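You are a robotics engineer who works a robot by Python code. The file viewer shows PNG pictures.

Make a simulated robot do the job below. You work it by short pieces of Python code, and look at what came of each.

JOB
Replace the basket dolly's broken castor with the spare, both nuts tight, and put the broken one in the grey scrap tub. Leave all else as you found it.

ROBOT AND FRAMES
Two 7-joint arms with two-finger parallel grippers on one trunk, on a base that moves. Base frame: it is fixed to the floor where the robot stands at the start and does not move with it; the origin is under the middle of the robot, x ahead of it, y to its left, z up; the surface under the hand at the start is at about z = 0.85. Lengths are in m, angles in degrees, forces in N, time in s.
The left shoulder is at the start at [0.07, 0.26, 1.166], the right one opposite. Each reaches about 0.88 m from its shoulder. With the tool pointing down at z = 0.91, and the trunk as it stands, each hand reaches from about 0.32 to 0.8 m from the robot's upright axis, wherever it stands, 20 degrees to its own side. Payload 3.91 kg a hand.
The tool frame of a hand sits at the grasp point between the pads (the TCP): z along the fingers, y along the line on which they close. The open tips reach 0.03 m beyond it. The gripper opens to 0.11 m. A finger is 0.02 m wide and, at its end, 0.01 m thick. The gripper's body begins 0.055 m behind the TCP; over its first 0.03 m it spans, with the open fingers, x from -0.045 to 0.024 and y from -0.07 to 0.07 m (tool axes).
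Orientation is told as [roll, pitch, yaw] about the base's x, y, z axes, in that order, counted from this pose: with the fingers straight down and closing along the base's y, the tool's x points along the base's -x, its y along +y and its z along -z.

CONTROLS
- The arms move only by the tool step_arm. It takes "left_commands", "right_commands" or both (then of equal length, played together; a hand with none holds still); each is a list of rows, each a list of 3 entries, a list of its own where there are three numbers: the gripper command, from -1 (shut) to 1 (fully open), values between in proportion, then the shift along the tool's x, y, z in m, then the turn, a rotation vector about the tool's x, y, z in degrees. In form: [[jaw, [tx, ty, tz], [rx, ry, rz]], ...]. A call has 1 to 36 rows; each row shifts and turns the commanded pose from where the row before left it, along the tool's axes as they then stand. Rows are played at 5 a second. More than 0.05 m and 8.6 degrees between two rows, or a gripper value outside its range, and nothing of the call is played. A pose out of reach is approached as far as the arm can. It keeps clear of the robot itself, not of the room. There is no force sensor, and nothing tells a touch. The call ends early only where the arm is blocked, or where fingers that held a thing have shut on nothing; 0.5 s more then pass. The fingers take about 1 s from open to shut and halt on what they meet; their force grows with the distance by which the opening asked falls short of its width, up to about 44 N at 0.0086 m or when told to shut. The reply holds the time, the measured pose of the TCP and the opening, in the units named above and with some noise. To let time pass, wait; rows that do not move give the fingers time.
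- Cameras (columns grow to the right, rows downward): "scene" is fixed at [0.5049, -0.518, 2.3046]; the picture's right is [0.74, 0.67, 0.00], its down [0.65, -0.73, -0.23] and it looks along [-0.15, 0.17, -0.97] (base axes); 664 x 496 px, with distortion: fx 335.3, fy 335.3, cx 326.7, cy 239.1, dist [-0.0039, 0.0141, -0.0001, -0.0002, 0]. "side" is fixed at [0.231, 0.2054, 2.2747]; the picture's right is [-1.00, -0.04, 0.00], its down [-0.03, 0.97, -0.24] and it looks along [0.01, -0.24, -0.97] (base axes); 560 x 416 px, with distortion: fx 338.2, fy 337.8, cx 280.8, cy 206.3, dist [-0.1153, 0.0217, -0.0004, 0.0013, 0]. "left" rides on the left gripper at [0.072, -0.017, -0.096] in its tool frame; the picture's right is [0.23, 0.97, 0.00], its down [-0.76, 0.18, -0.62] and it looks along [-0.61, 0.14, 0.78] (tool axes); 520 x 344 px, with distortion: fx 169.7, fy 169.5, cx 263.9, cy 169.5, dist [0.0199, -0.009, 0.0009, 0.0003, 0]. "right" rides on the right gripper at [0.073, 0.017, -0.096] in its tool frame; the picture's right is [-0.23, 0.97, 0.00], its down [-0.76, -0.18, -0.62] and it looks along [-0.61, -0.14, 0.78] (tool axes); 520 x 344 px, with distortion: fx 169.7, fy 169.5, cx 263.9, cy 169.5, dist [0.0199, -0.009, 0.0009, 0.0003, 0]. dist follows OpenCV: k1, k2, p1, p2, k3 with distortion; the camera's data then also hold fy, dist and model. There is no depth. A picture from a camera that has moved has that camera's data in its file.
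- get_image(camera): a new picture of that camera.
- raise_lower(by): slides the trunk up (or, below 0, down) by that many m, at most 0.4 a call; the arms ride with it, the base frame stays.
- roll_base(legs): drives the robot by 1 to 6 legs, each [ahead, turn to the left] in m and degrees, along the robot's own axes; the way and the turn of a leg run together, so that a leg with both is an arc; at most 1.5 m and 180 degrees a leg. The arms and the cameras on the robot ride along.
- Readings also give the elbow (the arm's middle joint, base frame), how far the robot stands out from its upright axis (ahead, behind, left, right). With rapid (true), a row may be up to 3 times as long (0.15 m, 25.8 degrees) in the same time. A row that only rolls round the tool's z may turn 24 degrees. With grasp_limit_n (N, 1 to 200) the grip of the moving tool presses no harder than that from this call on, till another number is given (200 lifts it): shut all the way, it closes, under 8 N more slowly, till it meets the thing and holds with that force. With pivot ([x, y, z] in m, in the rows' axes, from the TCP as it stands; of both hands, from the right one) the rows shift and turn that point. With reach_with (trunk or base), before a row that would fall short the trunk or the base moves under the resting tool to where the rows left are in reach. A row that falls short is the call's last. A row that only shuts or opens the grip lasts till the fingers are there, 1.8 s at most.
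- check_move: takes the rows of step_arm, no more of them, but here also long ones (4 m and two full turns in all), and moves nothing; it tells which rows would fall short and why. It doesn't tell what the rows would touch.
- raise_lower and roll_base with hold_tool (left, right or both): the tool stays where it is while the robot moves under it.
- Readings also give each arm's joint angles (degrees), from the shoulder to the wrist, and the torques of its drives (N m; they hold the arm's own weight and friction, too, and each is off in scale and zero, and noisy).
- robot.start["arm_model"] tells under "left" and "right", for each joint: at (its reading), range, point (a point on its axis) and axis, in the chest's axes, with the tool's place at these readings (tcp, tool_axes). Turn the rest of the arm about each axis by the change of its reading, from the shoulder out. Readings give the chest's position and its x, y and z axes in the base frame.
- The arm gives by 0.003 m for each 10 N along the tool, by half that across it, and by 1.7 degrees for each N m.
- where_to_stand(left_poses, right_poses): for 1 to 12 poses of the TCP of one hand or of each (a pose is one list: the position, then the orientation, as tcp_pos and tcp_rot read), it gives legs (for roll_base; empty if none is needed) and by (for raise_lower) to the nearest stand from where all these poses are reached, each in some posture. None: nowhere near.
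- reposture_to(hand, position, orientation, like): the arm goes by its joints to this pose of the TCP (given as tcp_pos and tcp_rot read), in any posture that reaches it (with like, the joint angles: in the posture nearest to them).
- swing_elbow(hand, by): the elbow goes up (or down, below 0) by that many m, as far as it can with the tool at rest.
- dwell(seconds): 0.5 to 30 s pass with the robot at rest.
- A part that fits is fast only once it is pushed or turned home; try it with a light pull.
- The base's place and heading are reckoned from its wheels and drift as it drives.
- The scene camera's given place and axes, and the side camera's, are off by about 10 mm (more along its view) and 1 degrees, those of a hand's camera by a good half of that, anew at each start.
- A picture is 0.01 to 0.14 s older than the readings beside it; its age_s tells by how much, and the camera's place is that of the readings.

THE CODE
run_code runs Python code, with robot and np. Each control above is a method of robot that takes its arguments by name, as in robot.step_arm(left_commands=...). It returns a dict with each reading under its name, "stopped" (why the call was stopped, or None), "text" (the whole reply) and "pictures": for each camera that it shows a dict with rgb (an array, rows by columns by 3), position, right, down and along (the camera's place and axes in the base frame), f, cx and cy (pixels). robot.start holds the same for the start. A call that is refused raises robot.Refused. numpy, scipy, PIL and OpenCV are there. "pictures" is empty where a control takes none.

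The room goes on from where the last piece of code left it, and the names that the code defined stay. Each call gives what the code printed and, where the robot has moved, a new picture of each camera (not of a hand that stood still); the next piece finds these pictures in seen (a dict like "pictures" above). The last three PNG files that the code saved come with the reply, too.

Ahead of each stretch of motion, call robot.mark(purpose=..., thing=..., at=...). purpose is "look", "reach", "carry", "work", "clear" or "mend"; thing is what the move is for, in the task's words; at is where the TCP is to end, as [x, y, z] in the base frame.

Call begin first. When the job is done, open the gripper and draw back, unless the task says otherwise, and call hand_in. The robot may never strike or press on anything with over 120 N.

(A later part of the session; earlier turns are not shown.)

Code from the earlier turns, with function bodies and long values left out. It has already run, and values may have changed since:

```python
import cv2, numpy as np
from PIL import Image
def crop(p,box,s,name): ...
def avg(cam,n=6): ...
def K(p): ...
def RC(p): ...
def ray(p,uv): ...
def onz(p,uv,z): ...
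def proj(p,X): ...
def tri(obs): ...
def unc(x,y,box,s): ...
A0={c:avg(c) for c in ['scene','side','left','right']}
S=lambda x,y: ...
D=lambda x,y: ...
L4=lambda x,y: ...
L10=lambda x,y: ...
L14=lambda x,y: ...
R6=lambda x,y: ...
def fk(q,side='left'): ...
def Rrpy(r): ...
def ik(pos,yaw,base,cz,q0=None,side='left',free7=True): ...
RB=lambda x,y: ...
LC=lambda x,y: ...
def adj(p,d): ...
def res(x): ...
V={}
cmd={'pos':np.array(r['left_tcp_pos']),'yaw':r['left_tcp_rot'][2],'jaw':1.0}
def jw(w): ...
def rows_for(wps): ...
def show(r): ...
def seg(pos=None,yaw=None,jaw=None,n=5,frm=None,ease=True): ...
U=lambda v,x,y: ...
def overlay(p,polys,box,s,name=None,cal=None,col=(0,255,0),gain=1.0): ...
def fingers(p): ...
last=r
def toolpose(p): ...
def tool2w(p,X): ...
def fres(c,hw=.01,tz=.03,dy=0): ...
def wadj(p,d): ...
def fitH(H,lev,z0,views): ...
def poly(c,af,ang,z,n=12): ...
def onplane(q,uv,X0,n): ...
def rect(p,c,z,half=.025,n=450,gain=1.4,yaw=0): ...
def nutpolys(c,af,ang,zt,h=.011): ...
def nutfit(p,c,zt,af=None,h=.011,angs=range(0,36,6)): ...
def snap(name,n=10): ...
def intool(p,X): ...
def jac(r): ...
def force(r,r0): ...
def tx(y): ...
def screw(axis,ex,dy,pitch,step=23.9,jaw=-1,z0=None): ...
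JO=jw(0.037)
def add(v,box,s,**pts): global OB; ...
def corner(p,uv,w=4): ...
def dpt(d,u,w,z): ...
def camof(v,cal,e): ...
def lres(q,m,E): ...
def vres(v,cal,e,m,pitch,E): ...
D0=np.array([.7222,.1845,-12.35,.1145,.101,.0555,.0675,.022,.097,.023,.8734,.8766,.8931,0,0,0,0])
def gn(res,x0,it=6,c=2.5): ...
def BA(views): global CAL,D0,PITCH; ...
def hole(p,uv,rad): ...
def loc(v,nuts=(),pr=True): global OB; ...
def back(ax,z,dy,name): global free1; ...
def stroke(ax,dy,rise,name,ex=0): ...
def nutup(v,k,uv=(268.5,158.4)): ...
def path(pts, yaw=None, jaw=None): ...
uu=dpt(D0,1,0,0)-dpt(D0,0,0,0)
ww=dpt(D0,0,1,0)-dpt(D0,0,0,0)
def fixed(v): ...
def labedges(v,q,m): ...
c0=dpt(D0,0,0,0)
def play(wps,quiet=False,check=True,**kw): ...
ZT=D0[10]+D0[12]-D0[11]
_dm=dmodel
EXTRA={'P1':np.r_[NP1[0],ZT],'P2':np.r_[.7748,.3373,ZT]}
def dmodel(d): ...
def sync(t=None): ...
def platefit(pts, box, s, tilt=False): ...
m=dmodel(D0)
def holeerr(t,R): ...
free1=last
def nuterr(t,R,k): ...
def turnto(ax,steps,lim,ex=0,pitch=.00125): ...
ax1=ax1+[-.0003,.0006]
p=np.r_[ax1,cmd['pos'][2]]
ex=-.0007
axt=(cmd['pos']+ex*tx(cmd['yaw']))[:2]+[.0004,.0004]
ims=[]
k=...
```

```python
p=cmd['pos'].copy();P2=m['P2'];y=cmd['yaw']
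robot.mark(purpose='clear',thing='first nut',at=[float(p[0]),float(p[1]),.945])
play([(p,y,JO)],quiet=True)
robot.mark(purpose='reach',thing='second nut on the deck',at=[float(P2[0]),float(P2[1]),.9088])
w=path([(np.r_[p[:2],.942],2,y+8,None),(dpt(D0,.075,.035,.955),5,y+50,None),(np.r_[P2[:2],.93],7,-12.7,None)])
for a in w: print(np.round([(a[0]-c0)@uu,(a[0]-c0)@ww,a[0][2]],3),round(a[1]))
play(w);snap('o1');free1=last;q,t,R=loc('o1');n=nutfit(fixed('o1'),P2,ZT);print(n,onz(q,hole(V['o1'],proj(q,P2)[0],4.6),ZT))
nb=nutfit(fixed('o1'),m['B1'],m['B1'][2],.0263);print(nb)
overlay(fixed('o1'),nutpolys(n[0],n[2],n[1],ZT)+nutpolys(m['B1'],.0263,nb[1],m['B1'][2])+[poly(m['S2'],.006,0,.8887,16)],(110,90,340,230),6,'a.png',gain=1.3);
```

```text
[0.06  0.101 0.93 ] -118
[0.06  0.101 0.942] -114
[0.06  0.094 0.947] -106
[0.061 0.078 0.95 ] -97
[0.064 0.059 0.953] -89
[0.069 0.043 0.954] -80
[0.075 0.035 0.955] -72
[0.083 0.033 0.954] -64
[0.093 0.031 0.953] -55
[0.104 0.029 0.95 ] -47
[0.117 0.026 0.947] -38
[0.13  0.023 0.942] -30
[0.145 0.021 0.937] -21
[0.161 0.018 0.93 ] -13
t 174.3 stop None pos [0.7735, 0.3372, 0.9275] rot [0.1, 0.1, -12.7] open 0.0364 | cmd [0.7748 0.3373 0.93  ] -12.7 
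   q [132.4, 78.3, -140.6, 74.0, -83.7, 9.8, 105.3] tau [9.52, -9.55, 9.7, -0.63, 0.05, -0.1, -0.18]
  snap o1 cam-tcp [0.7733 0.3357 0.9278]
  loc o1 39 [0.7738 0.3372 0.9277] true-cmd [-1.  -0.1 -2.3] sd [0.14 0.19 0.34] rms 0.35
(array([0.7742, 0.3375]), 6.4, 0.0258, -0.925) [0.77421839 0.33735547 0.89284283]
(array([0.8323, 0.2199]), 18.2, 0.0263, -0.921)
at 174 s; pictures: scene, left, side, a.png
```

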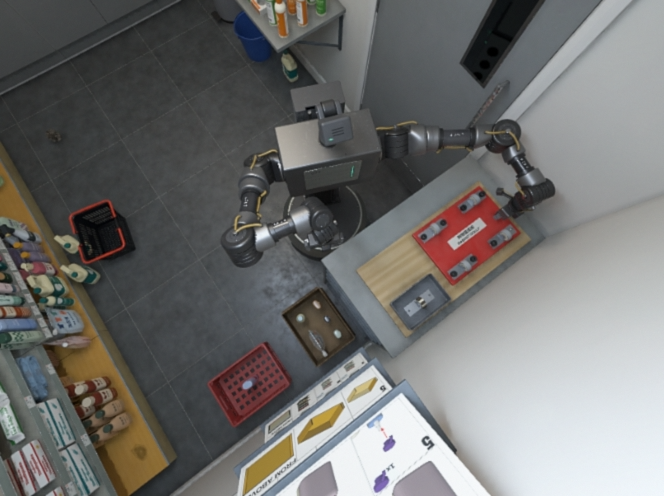

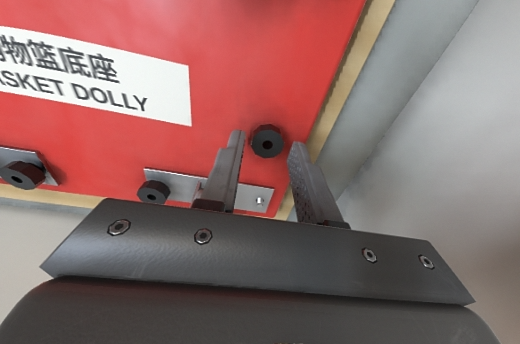

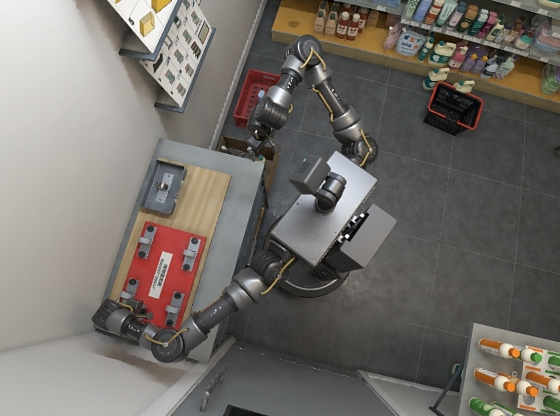

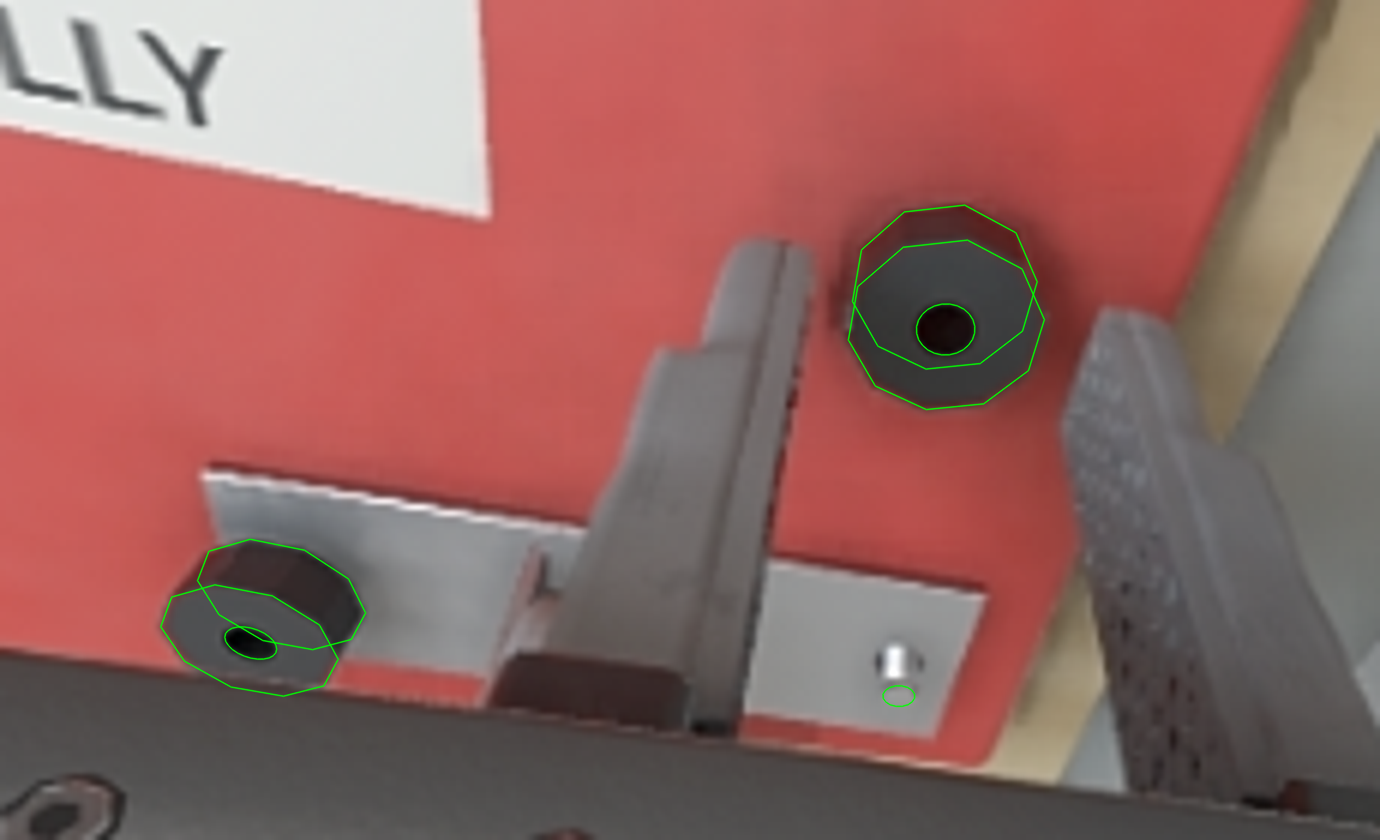

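```python
for k,xy in {'pB1n':(200,471),'pB2n':(987,596),'pB2f':(933,740)}.items():
    X=onz(q,unc(*xy,(110,90),6),D0[11]);print(k,((X-_dm(D0)[k])*1000).round(1))
EXTRA['P2']=np.r_[n[0],ZT];sync(t+[0,0,.001]);p=np.r_[n[0],.9088];y=-12.0
play(seg(p,y,None,3)+[(p,y,-1)]);snap('o2');q,t,R=loc('o2',['B1'])
hp=hole(V['o2'],(267.5,157.5),5.3);X=onz(q,hp,ZT);nt=R.T@(X-t);print('nut in tool',(nt*1000).round(2),hp)
robot.mark(purpose='carry',thing='second nut onto its stud',at=[.8568,.3292,.917])
tg=m['S2']-Rrpy([0,0,y])@(nt+[0,0,.0168])+[0,0,.003];print(tg)
w=path([(np.r_[p[:2],.922],2,None,None),(np.r_[p[:2]*.5+tg[:2]*.5,.936]+uu*.004,2,None,None),(np.r_[tg[:2],.932],3,None,None),(tg,2,y,None)])
play(w);snap('o3');free1=last;q,t,R=loc('o3',['B1'])
e=nuterr(t,R,'S2');print(hole(V['o3'],hp,5.3))
overlay(fixed('o3'),[m[k][None] for k in ['pB1n','pB2n','pB1f','pB2f','B1']],(110,70,340,210),6,'a.png',gain=1.3);
```

```text
pB1n [-0.2 -0.2  0. ]
pB2n [1.5 0.9 0. ]
pB2f [2.5 0.2 0. ]
t 175.8 stop None pos [0.7746, 0.3381, 0.9088] rot [-0.1, 0.1, -12.4] open 0.0262 | cmd [0.7742 0.3375 0.9088] -12.0 
   q [129.1, 78.7, -140.5, 74.2, -80.4, 10.1, 106.2] tau [9.18, -9.4, 9.66, -0.53, -0.01, 0.03, -0.17]
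  snap o2 cam-tcp [0.7746 0.3371 0.9097]
  loc o2 33 [0.7742 0.3377 0.9088] true-cmd [-0.   0.2  0. ] sd [0.13 0.18 0.3 ] rms 0.37
nut in tool [-0.24 -0.12 15.99] [267.0528565  157.17210304]
[0.85659092 0.32938049 0.92448832]
t 178.0 stop None pos [0.8578, 0.3292, 0.9246] rot [-0.1, 0.0, -12.4] open 0.0262 | cmd [0.8566 0.3294 0.9245] -12.0 
   q [110.1, 59.4, -142.0, 40.0, -74.5, 32.7, 93.5] tau [14.09, -4.19, 5.43, -3.45, -0.04, -0.13, -0.21]
  snap o3 cam-tcp [0.8592 0.3297 0.9258]
  loc o3 0 [0.8578 0.3293 0.9249] true-cmd [ 1.2 -0.   0.4] sd [0.28 0.49 0.54] rms 0.57
  stud top - nut bottom [-1.27  0.08 -3.4 ]
[267.08616776 157.14285245]
at 178 s; pictures: scene, left, side, a.png
```

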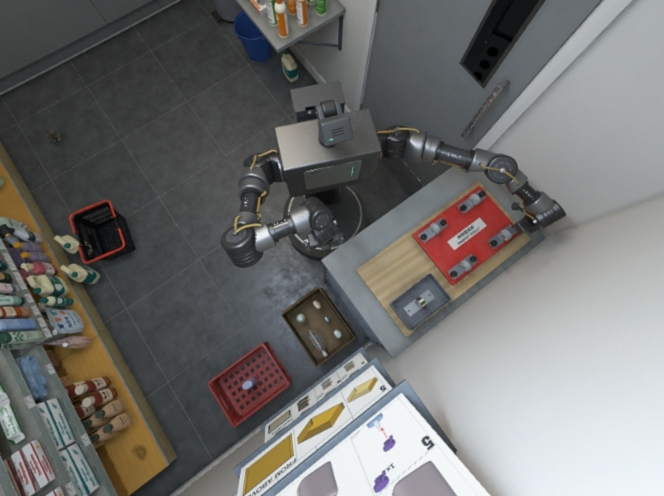

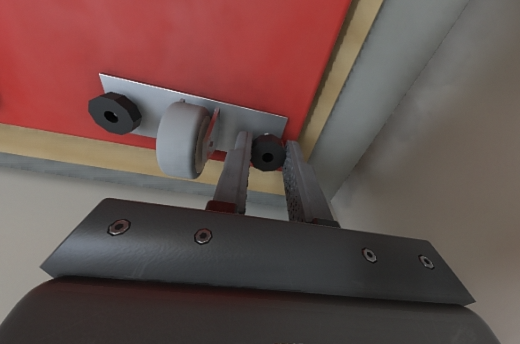

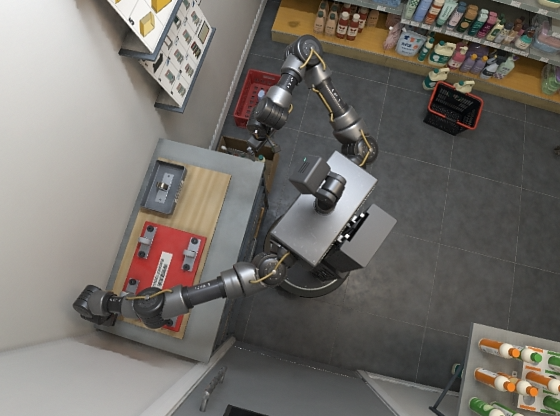

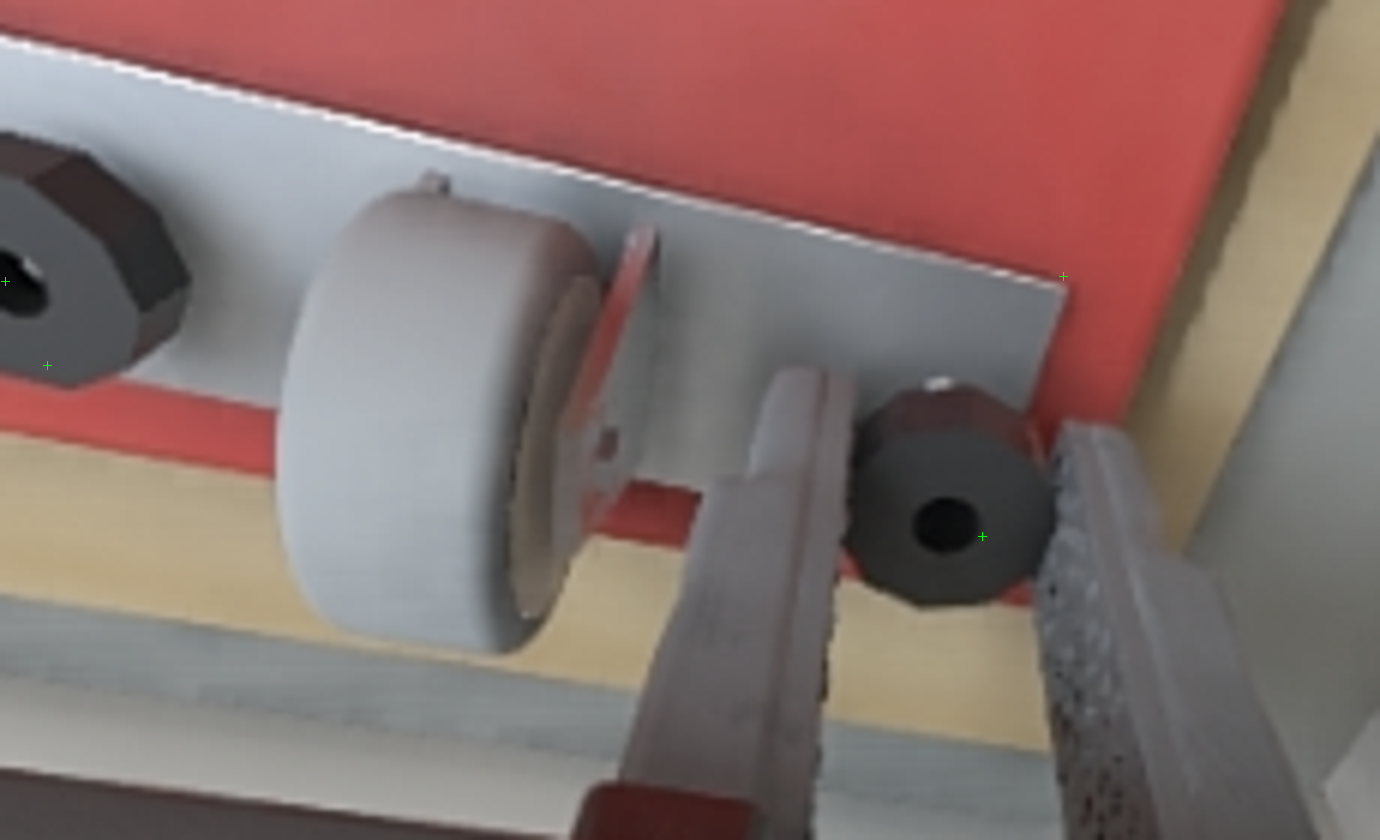

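```python
EXTRA['pB2n']=_dm(D0)['pB2n']+[.0012,.0004,0];m=dmodel(D0)
add('o3',(110,70),6,pB2n=(1069,286))
q,t,R=loc('o3',['B1']);e=nuterr(t,R,'S2')
overlay(fixed('o3'),[poly(m['S2'],.008,0,D0[11],24),m['pB2n'][None]],(240,110,300,180),14,'b.png',gain=1.3)
p=cmd['pos']+[e[0],e[1],0];y=cmd['yaw'];dz=-e[2]+.0038+.0014
play([(p-[0,0,d],y,-1) for d in (.0005,.003,.006,dz)]);snap('o4');print(force(last,free1));q,t,R=loc('o4',['B1']);e=nuterr(t,R,'S2')
overlay(fixed('o4'),[m[k][None] for k in ['pB2n','B1']],(110,70,340,210),6,'a.png',gain=1.3);
```

```text
loc o3 0 [0.8579 0.329  0.9245] true-cmd [ 1.3 -0.4  0. ] sd [0.17 0.2  0.29] rms 0.56
  stud top - nut bottom [-1.34  0.42 -3.01]
t 179.0 stop None pos [0.8549, 0.3301, 0.9184] rot [-0.1, 0.0, -12.3] open 0.0262 | cmd [0.8553 0.3298 0.9163] -12.0 
   q [109.2, 59.9, -141.1, 40.6, -73.7, 32.0, 94.2] tau [12.76, -4.75, 5.0, -3.14, 0.08, 0.32, -0.24]
  snap o4 cam-tcp [0.8558 0.3294 0.9174]
[-0.16 -1.71 -3.42 -0.03]
  loc o4 0 [0.856  0.3299 0.9183] true-cmd [0.7 0.1 2. ] sd [0.29 0.5  0.52] rms 0.53
  stud top - nut bottom [ 0.6  -0.49  3.19]
at 179 s; pictures: scene, left, side, b.png, a.png
```

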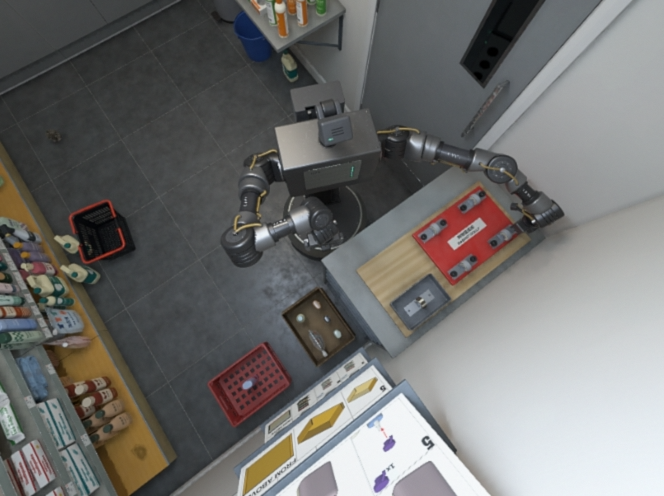

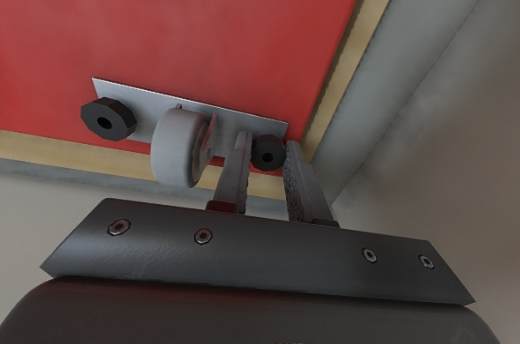

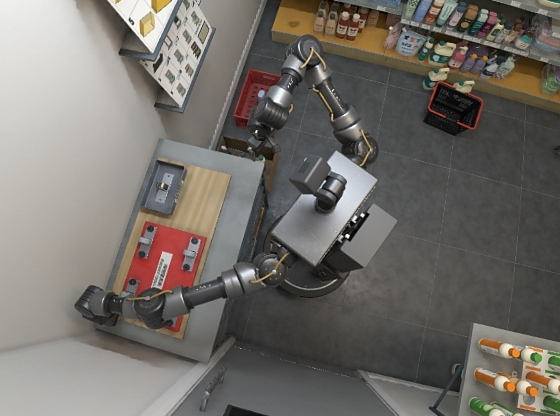

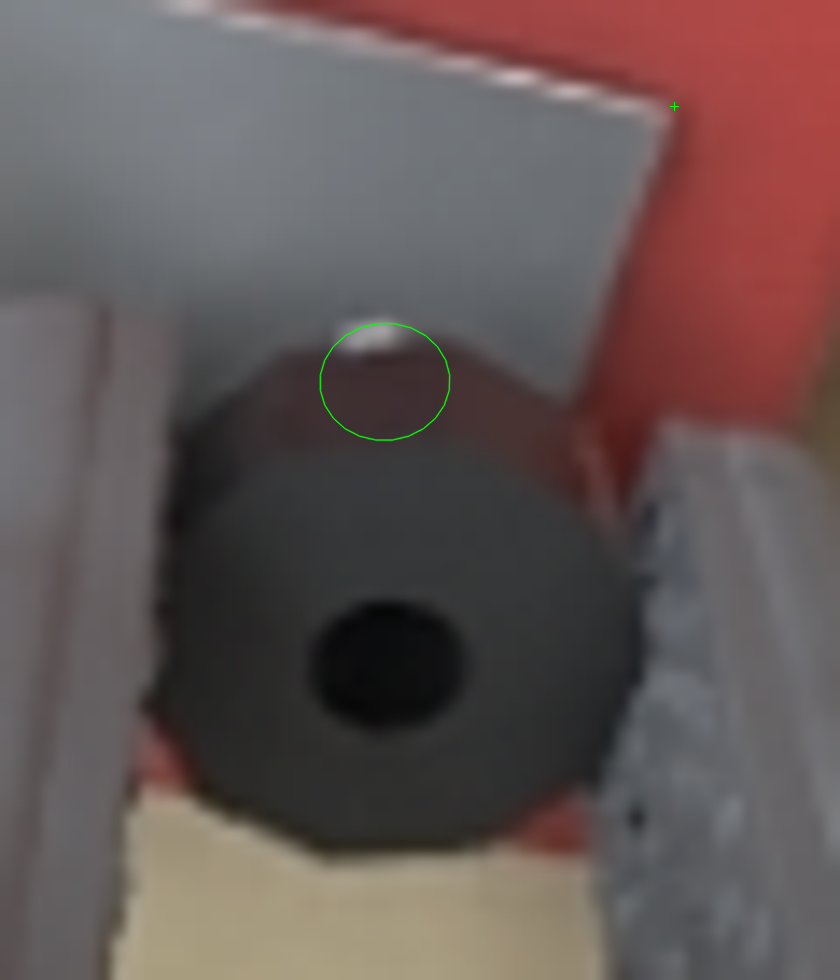

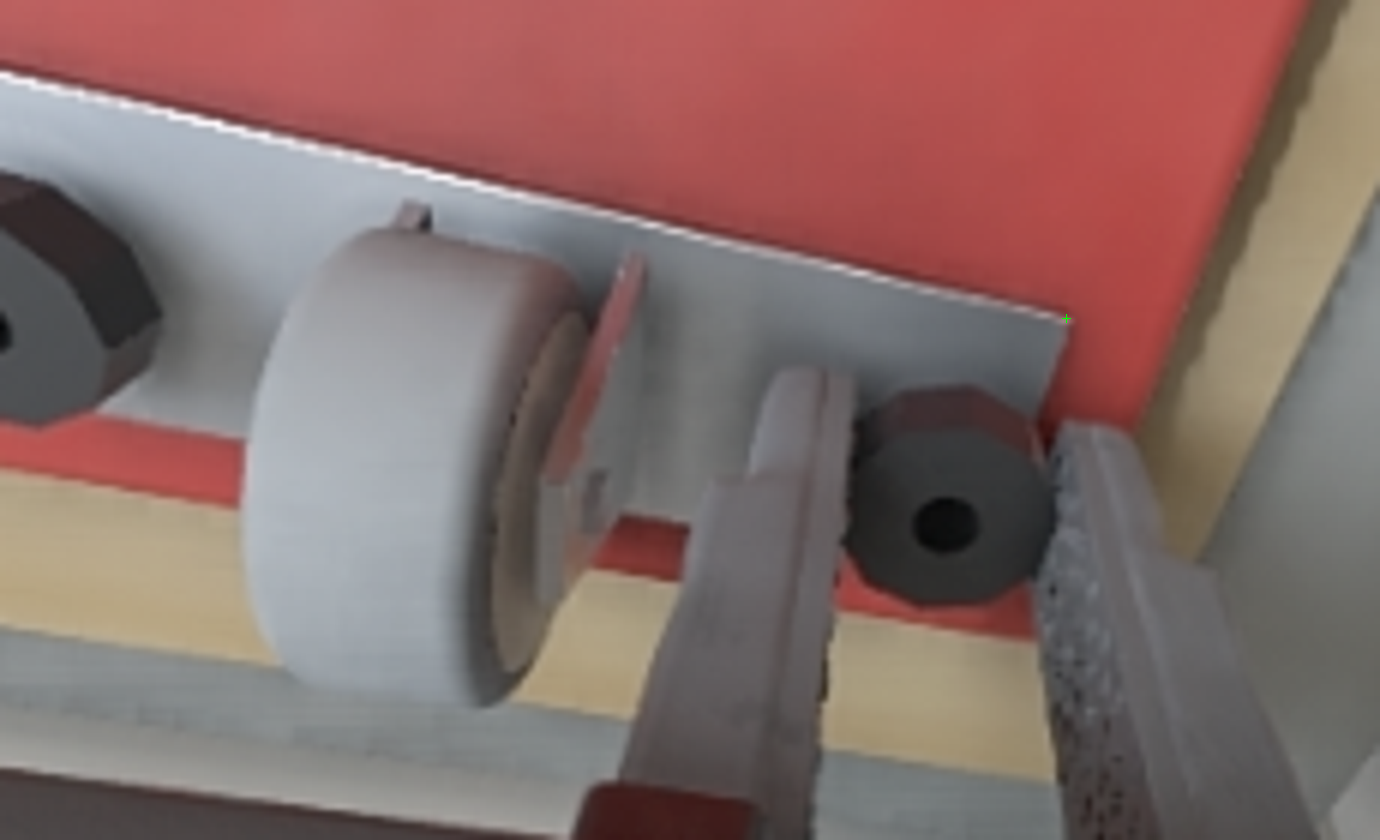

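```python
robot.mark(purpose='work',thing='second nut: screw on and tighten',at=[.8568,.3292,.912])
ex=-.0003;ax2=(cmd['pos']+ex*tx(cmd['yaw']))[:2]+[.0003,-.0001];print(ax2)
y=cmd['yaw'];a=np.r_[ax2,cmd['pos'][2]-.0004]
w=[(a+[0,0,-.00125*d/360]-ex*tx(y-d),y-d,-1) for d in [8,24]+list(np.linspace(24,252,11)[1:])]
play(w);snap('o5');print(force(last,V['c4']['r']));q,t,R=loc('o5',['N4']);nuterr(t,R,'S2');nutup('o5','B2')
prev=last
play([(cmd['pos']+[0,0,.003],cmd['yaw'],-1)]);snap('o6');print(force(last,V['c4']['r']),force(last,prev));q,t,R=loc('o6',['N4']);nuterr(t,R,'S2');nutup('o6','B2')
overlay(V['o6'],[],(200,100,340,220),8,'a.png',gain=1.4);
```

```text
[0.85584669 0.32963349]
t 181.9 stop None pos [0.8564, 0.33, 0.9163] rot [0.1, 0.0, 95.9] open 0.0262 | cmd [0.8559 0.3293 0.915 ] -264.0 
   q [111.9, 59.4, -148.0, 43.6, -69.4, 35.3, -153.6] tau [12.51, -4.52, 5.37, -2.7, 0.32, 0.14, -0.19]
  snap o5 cam-tcp [0.856  0.3289 0.9181]
[ 1.19 -0.48 -4.36 -0.04]
  loc o5 20 [0.8575 0.3283 0.9173] true-cmd [ 1.6 -1.1  2.3] sd [0.4  0.17 0.4 ] rms 0.84
  stud top - nut bottom [-0.78  0.64  4.23]
  hole px [267.3  157.12] up 3.8 res 0.43 in tool [-1.   0.6 17.4]
t 182.3 stop None pos [0.8564, 0.33, 0.9163] rot [0.2, 0.0, 95.9] open 0.0262 | cmd [0.8559 0.3293 0.918 ] -264.0 
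   q [111.9, 59.5, -147.6, 43.6, -69.8, 35.1, -153.9] tau [14.98, -5.19, 5.42, -6.25, 1.42, -0.87, -0.23]
  snap o6 cam-tcp [0.856  0.3289 0.918 ]
[ 6.97  2.95  1.66 -0.07] [ 5.79  3.44  6.02 -0.03]
  loc o6 20 [0.8571 0.3287 0.9171] true-cmd [ 1.3 -0.7 -0.9] sd [0.42 0.17 0.43] rms 1.22
  stud top - nut bottom [-0.34  0.27  4.39]
  hole px [267.34 157.13] up 4.4 res 0.07 in tool [-0.6  0.2 16.6]
at 182 s; pictures: scene, left, side, a.png
```

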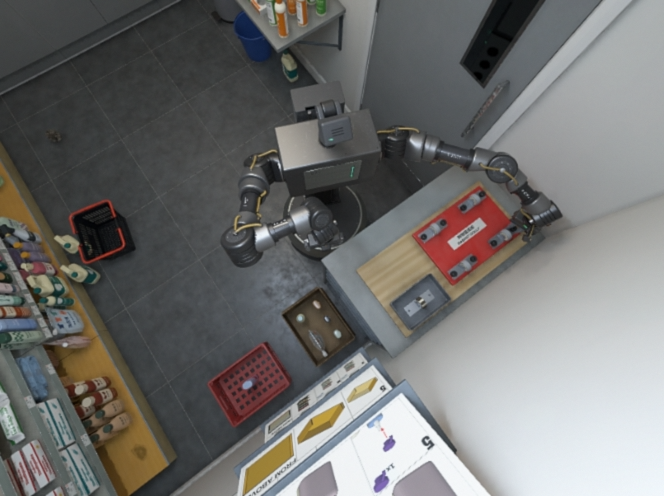

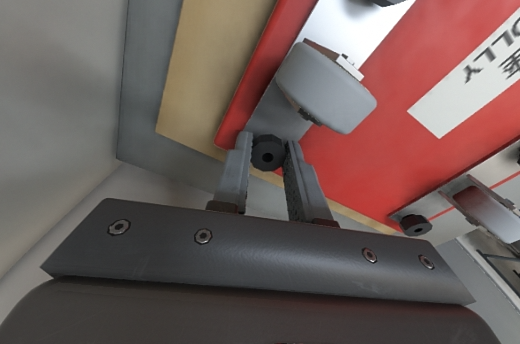

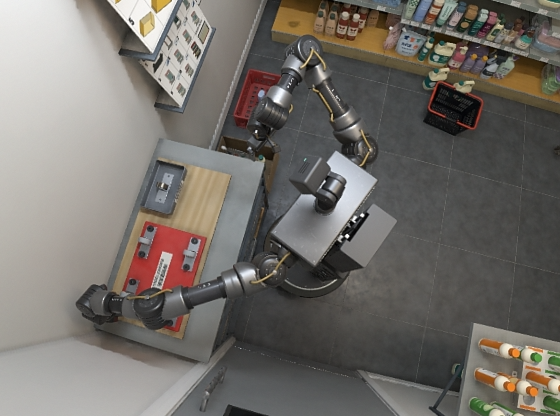

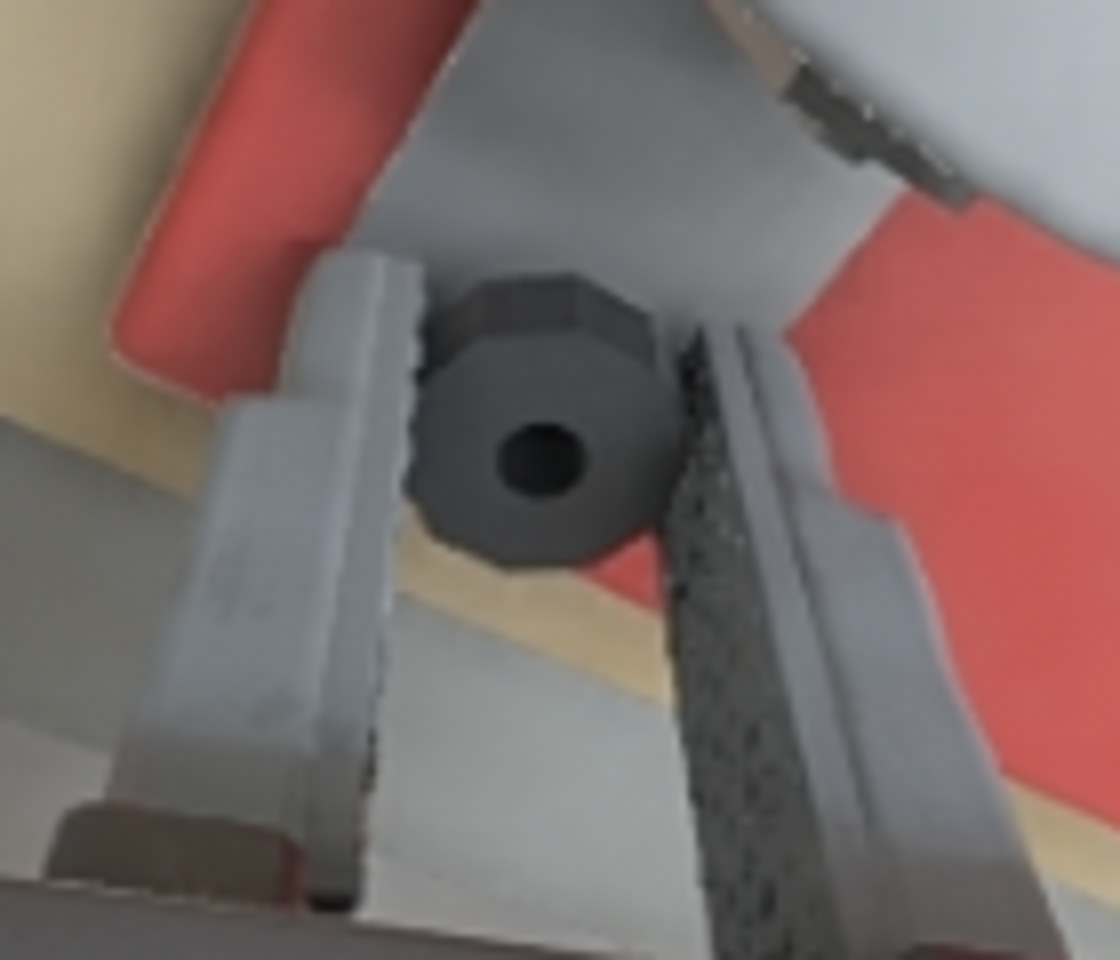

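```python
zg=.9155;ax2=np.array([.8557,.3296])
for i in (1,2,3):
    back(ax2,zg,324,f'f{i}');print('  hole',hole(V[f'f{i}'],(267.5,157.8),5.3))
    stroke(ax2,-324,-.001125,f'j{i}');loc(f'j{i}',['N4']);nutup(f'j{i}','B2');zg-=.001125
    if np.abs(force(last,V['c4']['r'])[:3]).max()>13 or last['left_joint torques'][6]<-.35: break
overlay(V[f'j{i}'],[],(200,100,340,220),8,'a.png',gain=1.4);
```

```text
t 186.0 stop None pos [0.8544, 0.3298, 0.9151] rot [0.1, -0.1, 60.1] open 0.0372 | cmd [0.8557 0.3296 0.9155] 60.0 
   q [100.4, 59.8, -119.5, 29.7, -84.3, 20.3, 155.0] tau [14.17, -2.12, 4.99, -1.53, -0.02, -0.06, -0.25]
  snap f1 cam-tcp [0.8556 0.3293 0.9141]
  hole [265.64455962 158.69829279]
t 189.9 stop None pos [0.8565, 0.3295, 0.9151] rot [0.0, 0.0, 95.8] open 0.0264 | cmd [0.8557 0.3296 0.9144] -264.0 
   q [111.2, 59.8, -146.6, 43.6, -69.7, 34.5, -154.0] tau [13.7, -4.98, 5.05, -4.55, 0.32, -0.43, -0.24]
  snap j1 cam-tcp [0.857  0.3283 0.9132]
  F [2.18 1.4  4.38 0.02]
  loc j1 19 [0.8579 0.3284 0.9142] true-cmd [ 2.2 -1.2 -0.2] sd [0.4  0.16 0.4 ] rms 0.73
  hole px [267.32 159.11] up 3.2 res 1.0 in tool [-0.9  1.  14.9]
t 194.2 stop None pos [0.8562, 0.3297, 0.9134] rot [0.1, -0.1, 59.9] open 0.0365 | cmd [0.8557 0.3296 0.9144] 60.0 
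   q [100.3, 59.0, -122.1, 28.9, -83.3, 22.8, 155.1] tau [13.35, -2.27, 4.66, -2.06, 0.08, 0.01, -0.21]
  snap f2 cam-tcp [0.8565 0.3285 0.9137]
  hole [266.65261437 157.97185228]
t 198.0 stop None pos [0.8567, 0.3294, 0.9133] rot [0.1, 0.0, 95.8] open 0.0266 | cmd [0.8557 0.3296 0.9132] -264.0 
   q [110.9, 59.5, -146.9, 43.1, -69.6, 35.0, -154.0] tau [12.66, -3.74, 4.62, -3.27, -0.22, -0.34, -0.21]
  snap j2 cam-tcp [0.8568 0.3281 0.9133]
  F [-0.41  1.6   2.86  0.  ]
  loc j2 19 [0.8571 0.3286 0.9133] true-cmd [ 1.4 -1.   0. ] sd [0.43 0.16 0.43] rms 0.28
  hole px [267.32 158.37] up 2.1 res 0.07 in tool [-0.6  0.2 15.1]
t 201.9 stop None pos [0.8566, 0.3296, 0.913] rot [0.2, -0.1, 59.7] open 0.0367 | cmd [0.8557 0.3296 0.9132] 60.0 
   q [100.8, 59.4, -122.7, 30.3, -82.8, 22.8, 155.9] tau [14.08, -2.54, 4.35, -2.59, -0.12, 0.12, -0.24]
  snap f3 cam-tcp [0.8573 0.3284 0.9127]
  hole [267.3923581  158.35780833]
t 205.8 stop None pos [0.8566, 0.3296, 0.9117] rot [0.2, -0.2, 95.7] open 0.0267 | cmd [0.8557 0.3296 0.9121] -264.0 
   q [109.4, 59.9, -142.9, 41.8, -72.0, 32.7, -156.2] tau [12.64, -4.14, 5.19, -1.7, -0.37, 0.24, -0.24]
  snap j3 cam-tcp [0.857  0.3281 0.911 ]
  F [-1.06 -1.02 -1.29 -0.01]
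  loc j3 18 [0.8569 0.329  0.9114] true-cmd [ 1.2 -0.6 -0.7] sd [0.44 0.16 0.43] rms 0.38
  hole px [267.63 158.37] up 0.9 res 0.24 in tool [-0.2  0.1 14.4]
at 206 s; pictures: scene, left, side, a.png
```

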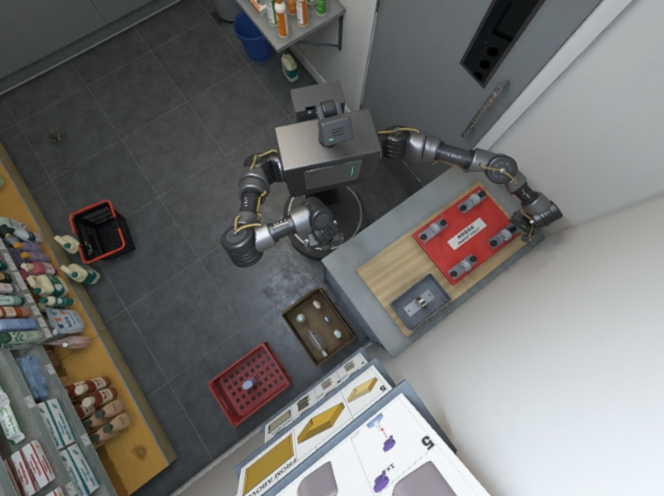

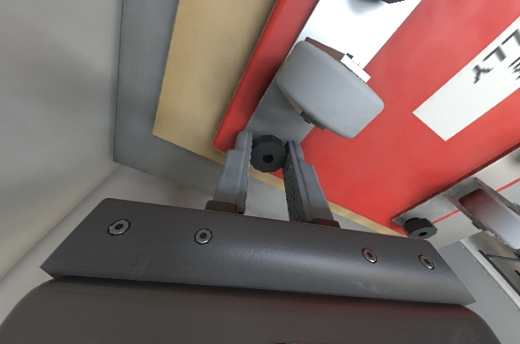

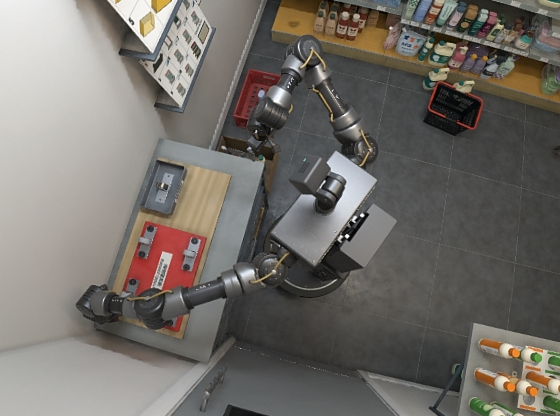

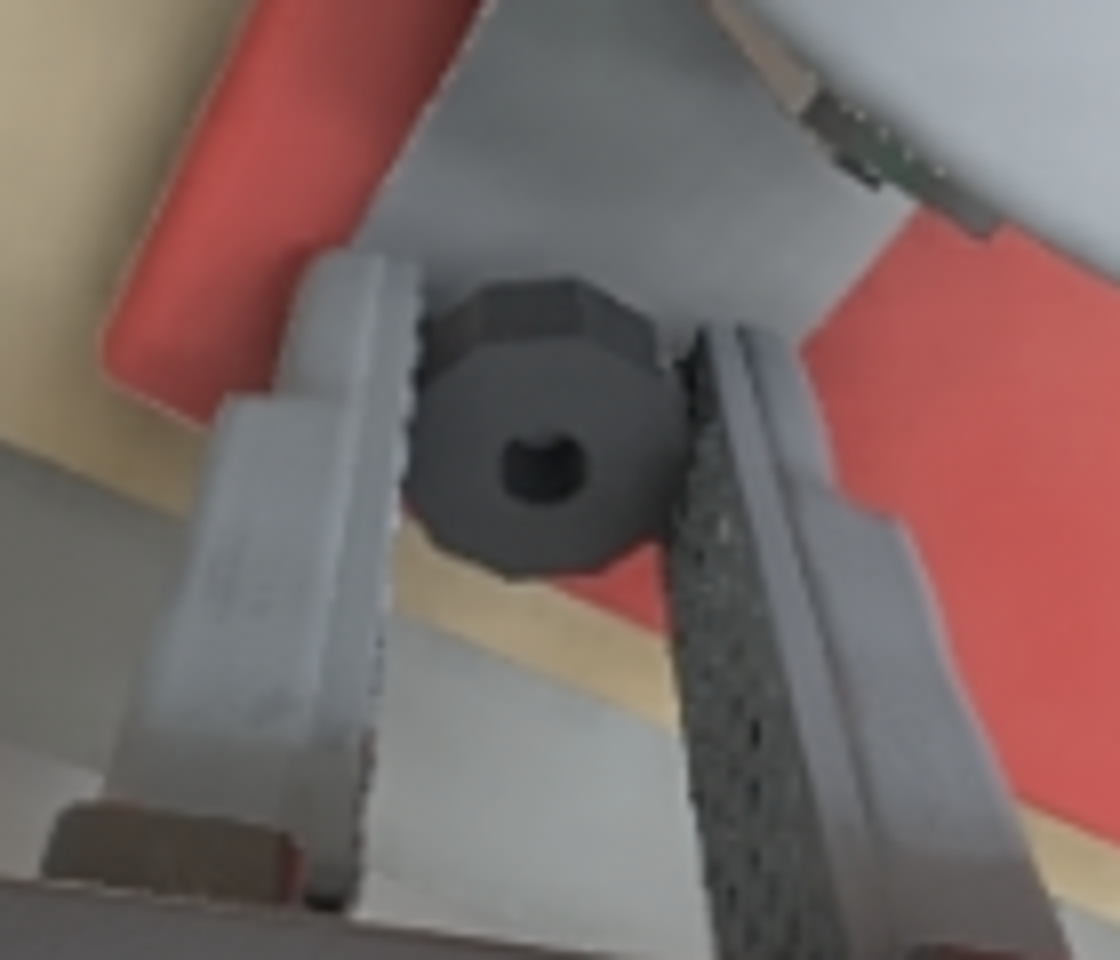

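```python
back(ax2,.9123,288,'f4')
play([(cmd['pos'],cmd['yaw'],-1)]+screw(ax2,0,-191,.00125))
hit=last['left_joint torques'][6]<-.34 or turnto(ax2,[15]*6,.14)
ims=[]
if hit:
  for k in range(5):
    h2=turnto(ax2,[6],.75,pitch=0);snap(f'tj{k}',6);ims.append(overlay(V[f'tj{k}'],[],(240,125,300,180),6,gain=1.5))
    if h2 or (k>0 and last['left_opening']>.0267): break
  Image.fromarray(np.hstack(ims)).save('a.png');loc(f'tj{k}',['N4']);nutup(f'tj{k}','B2')
```

```text
t 209.6 stop None pos [0.8563, 0.3296, 0.9118] rot [-0.1, 0.1, 23.9] open 0.0367 | cmd [0.8557 0.3296 0.9123] 24.0 
   q [102.8, 59.8, -128.1, 33.4, -80.0, 26.1, 123.1] tau [12.92, -2.81, 5.11, -1.73, 0.06, 0.26, -0.18]
  snap f4 cam-tcp [0.8556 0.3287 0.9115]
t 212.3 stop None pos [0.8568, 0.3295, 0.9117] rot [0.0, 0.1, -167.0] open 0.0262 | cmd [0.8557 0.3296 0.9116] -167.0 
   q [107.8, 60.1, -139.3, 40.1, -73.8, 31.1, -60.9] tau [12.29, -3.33, 5.75, -1.81, 0.54, 0.73, -0.42]
yaw -173.0 lag 0.0 torque 0.11 open 0.0262 F [ 1.2  -0.04 -0.01]
  snap tj0 cam-tcp [0.857  0.3298 0.9111]
yaw -179.0 lag 0.1 torque 0.28 open 0.0262 F [-1.61  1.8   1.21]
  snap tj1 cam-tcp [0.8577 0.3299 0.9111]
yaw -185.0 lag 0.4 torque 0.23 open 0.0262 F [-1.7   1.93  1.4 ]
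  snap tj2 cam-tcp [0.859  0.329  0.9116]
yaw -191.0 lag 0.4 torque 0.31 open 0.0262 F [-0.22  1.95  2.35]
  snap tj3 cam-tcp [0.8587 0.3294 0.9113]
yaw -197.0 lag 0.7 torque 0.43 open 0.0263 F [-4.89  0.55  2.13]
  snap tj4 cam-tcp [0.8581 0.3288 0.9109]
  loc tj4 17 [0.8578 0.3295 0.9115] true-cmd [ 2.1 -0.1 -0.2] sd [0.51 0.6  0.38] rms 0.55
  hole px [267.48 158.11] up -0.5 res 0.19 in tool [-0.9  0.5 15.9]
at 215 s; pictures: scene, left, side, a.png
```

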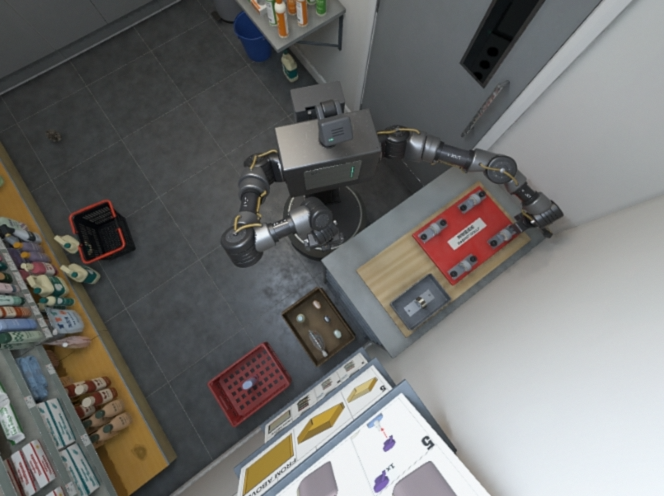

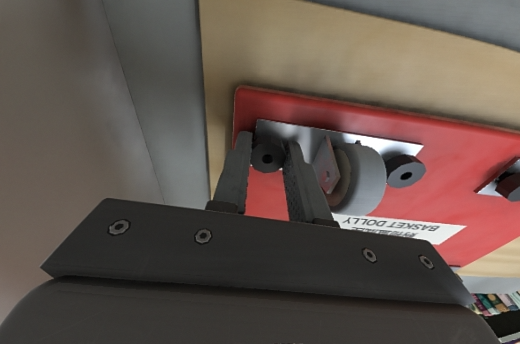

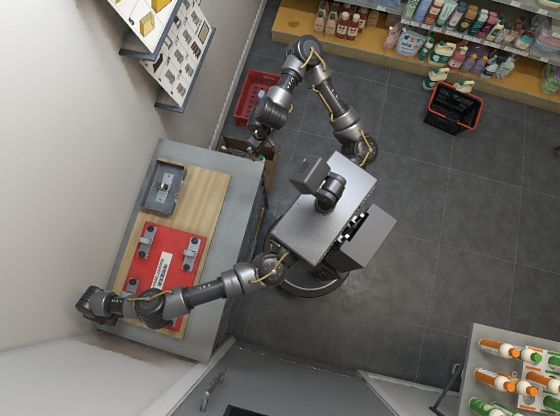

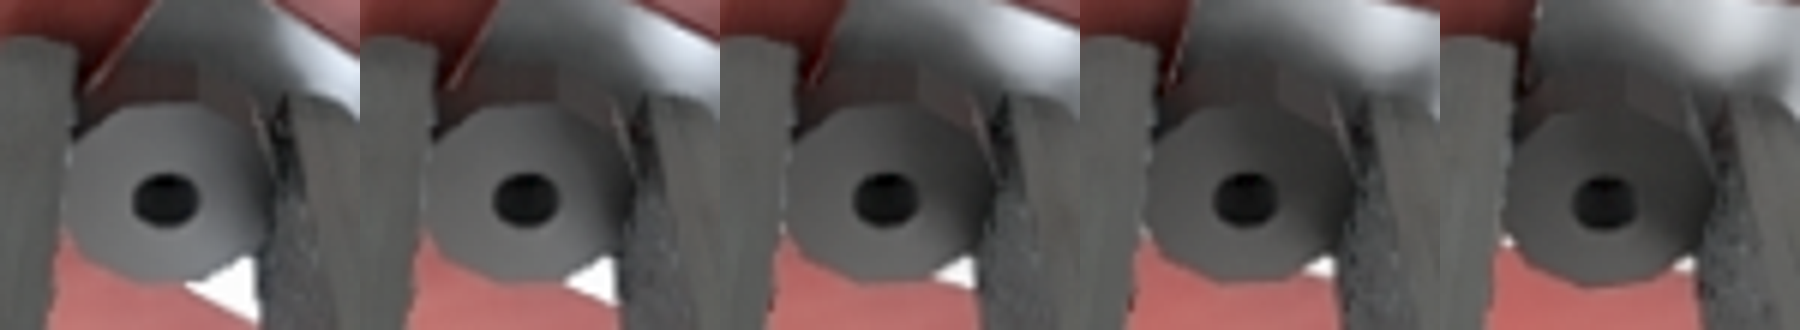

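```python
ims=[ims[-1]]
for k in range(5,8):
    h2=turnto(ax2,[5],.75,pitch=0);snap(f'tj{k}',8);ims.append(overlay(V[f'tj{k}'],[],(240,125,300,180),6,gain=1.5))
    if h2 or last['left_opening']>.0267: break
Image.fromarray(np.hstack(ims)).save('a.png')
```

```text
yaw -202.0 lag 0.4 torque 0.35 open 0.0267 F [-2.65  1.96  2.67]
  snap tj5 cam-tcp [0.8573 0.3293 0.9115]
yaw -207.0 lag 0.8 torque 0.45 open 0.0271 F [-2.56  0.33  0.69]
  snap tj6 cam-tcp [0.8578 0.3289 0.9114]
at 217 s; pictures: scene, left, side, a.png
```

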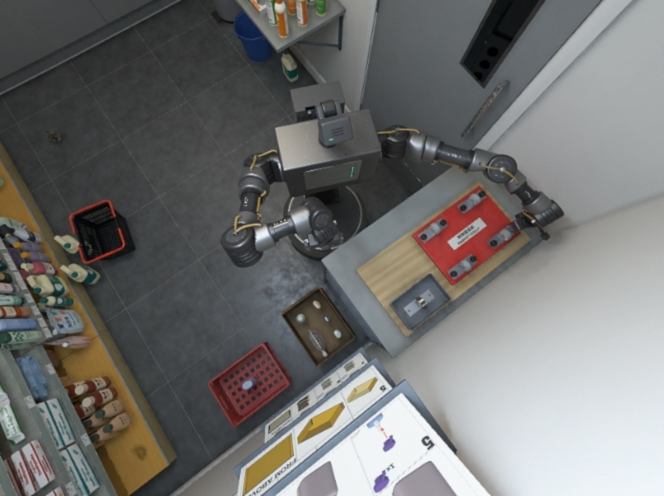

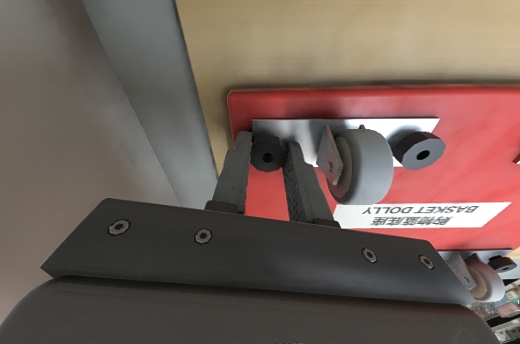

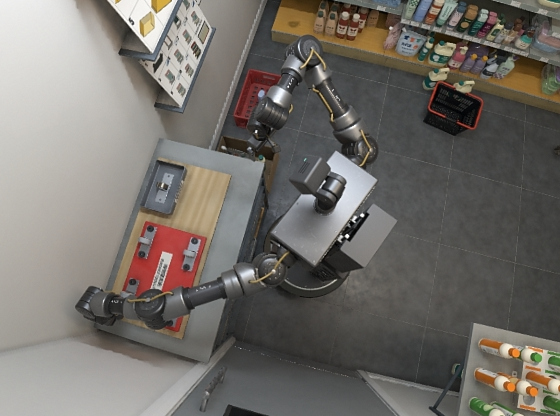

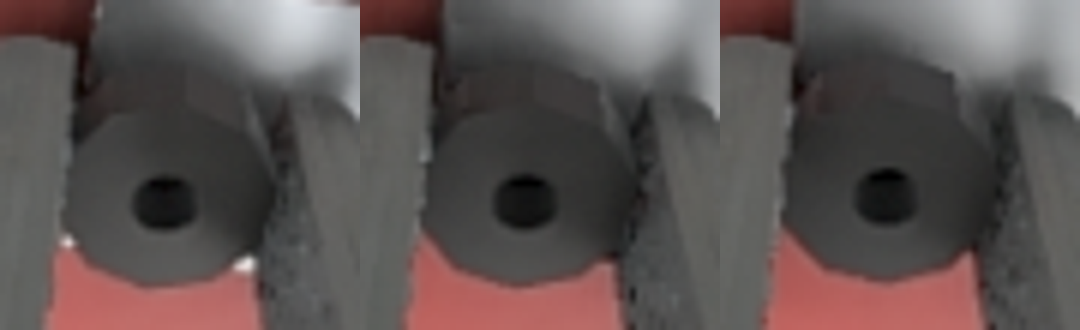

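```python
p=cmd['pos'].copy();y=cmd['yaw']
robot.mark(purpose='clear',thing='second nut and the dolly',at=[.74,.14,1.07])
cmd_j=cmd['jaw'];cmd['jaw']=JO
w=[(p,y,JO)]+path([(np.r_[p[:2],.945],3,None,None),(np.r_[p[:2]-ww[:2]*.004,.972],2,None,None),([.825,.27,.998],2,None,None),([.74,.14,1.07],6,None,1.0)]);cmd['jaw']=cmd_j
play(w);snap('end');q,t,R=loc('end',['N1','N2','N3'])
A1={c:avg(c,8) for c in ['scene','side']}
a=np.hstack([A0['scene']['rgb'][160:360,340:560],A1['scene']['rgb'][160:360,340:560]]);crop(a,(0,0,440,200),3.6,'a.png')
a=np.hstack([A0['side']['rgb'][130:370,90:270],A1['side']['rgb'][130:370,90:270]]);crop(a,(0,0,360,240),4,'b.png')
crop(V['tj6'],(200,70,520,260),4,'c.png')
```

```text
t 220.3 stop None pos [0.7396, 0.1421, 1.0685] rot [0.0, -0.1, 152.6] open 0.11 | cmd [0.74 0.14 1.07] -207.0 
   q [143.4, 56.0, -141.5, 93.7, -84.8, 26.4, -55.9] tau [11.73, -8.32, 9.34, -2.89, -0.08, 0.1, -0.15]
  snap end cam-tcp [0.7408 0.1416 1.0694]
  loc end 54 [0.74   0.1421 1.0684] true-cmd [ 0.   2.1 -1.6] sd [0.25 0.27 0.44] rms 0.62
at 220 s; pictures: scene, left, side, a.png, b.png, c.png
```

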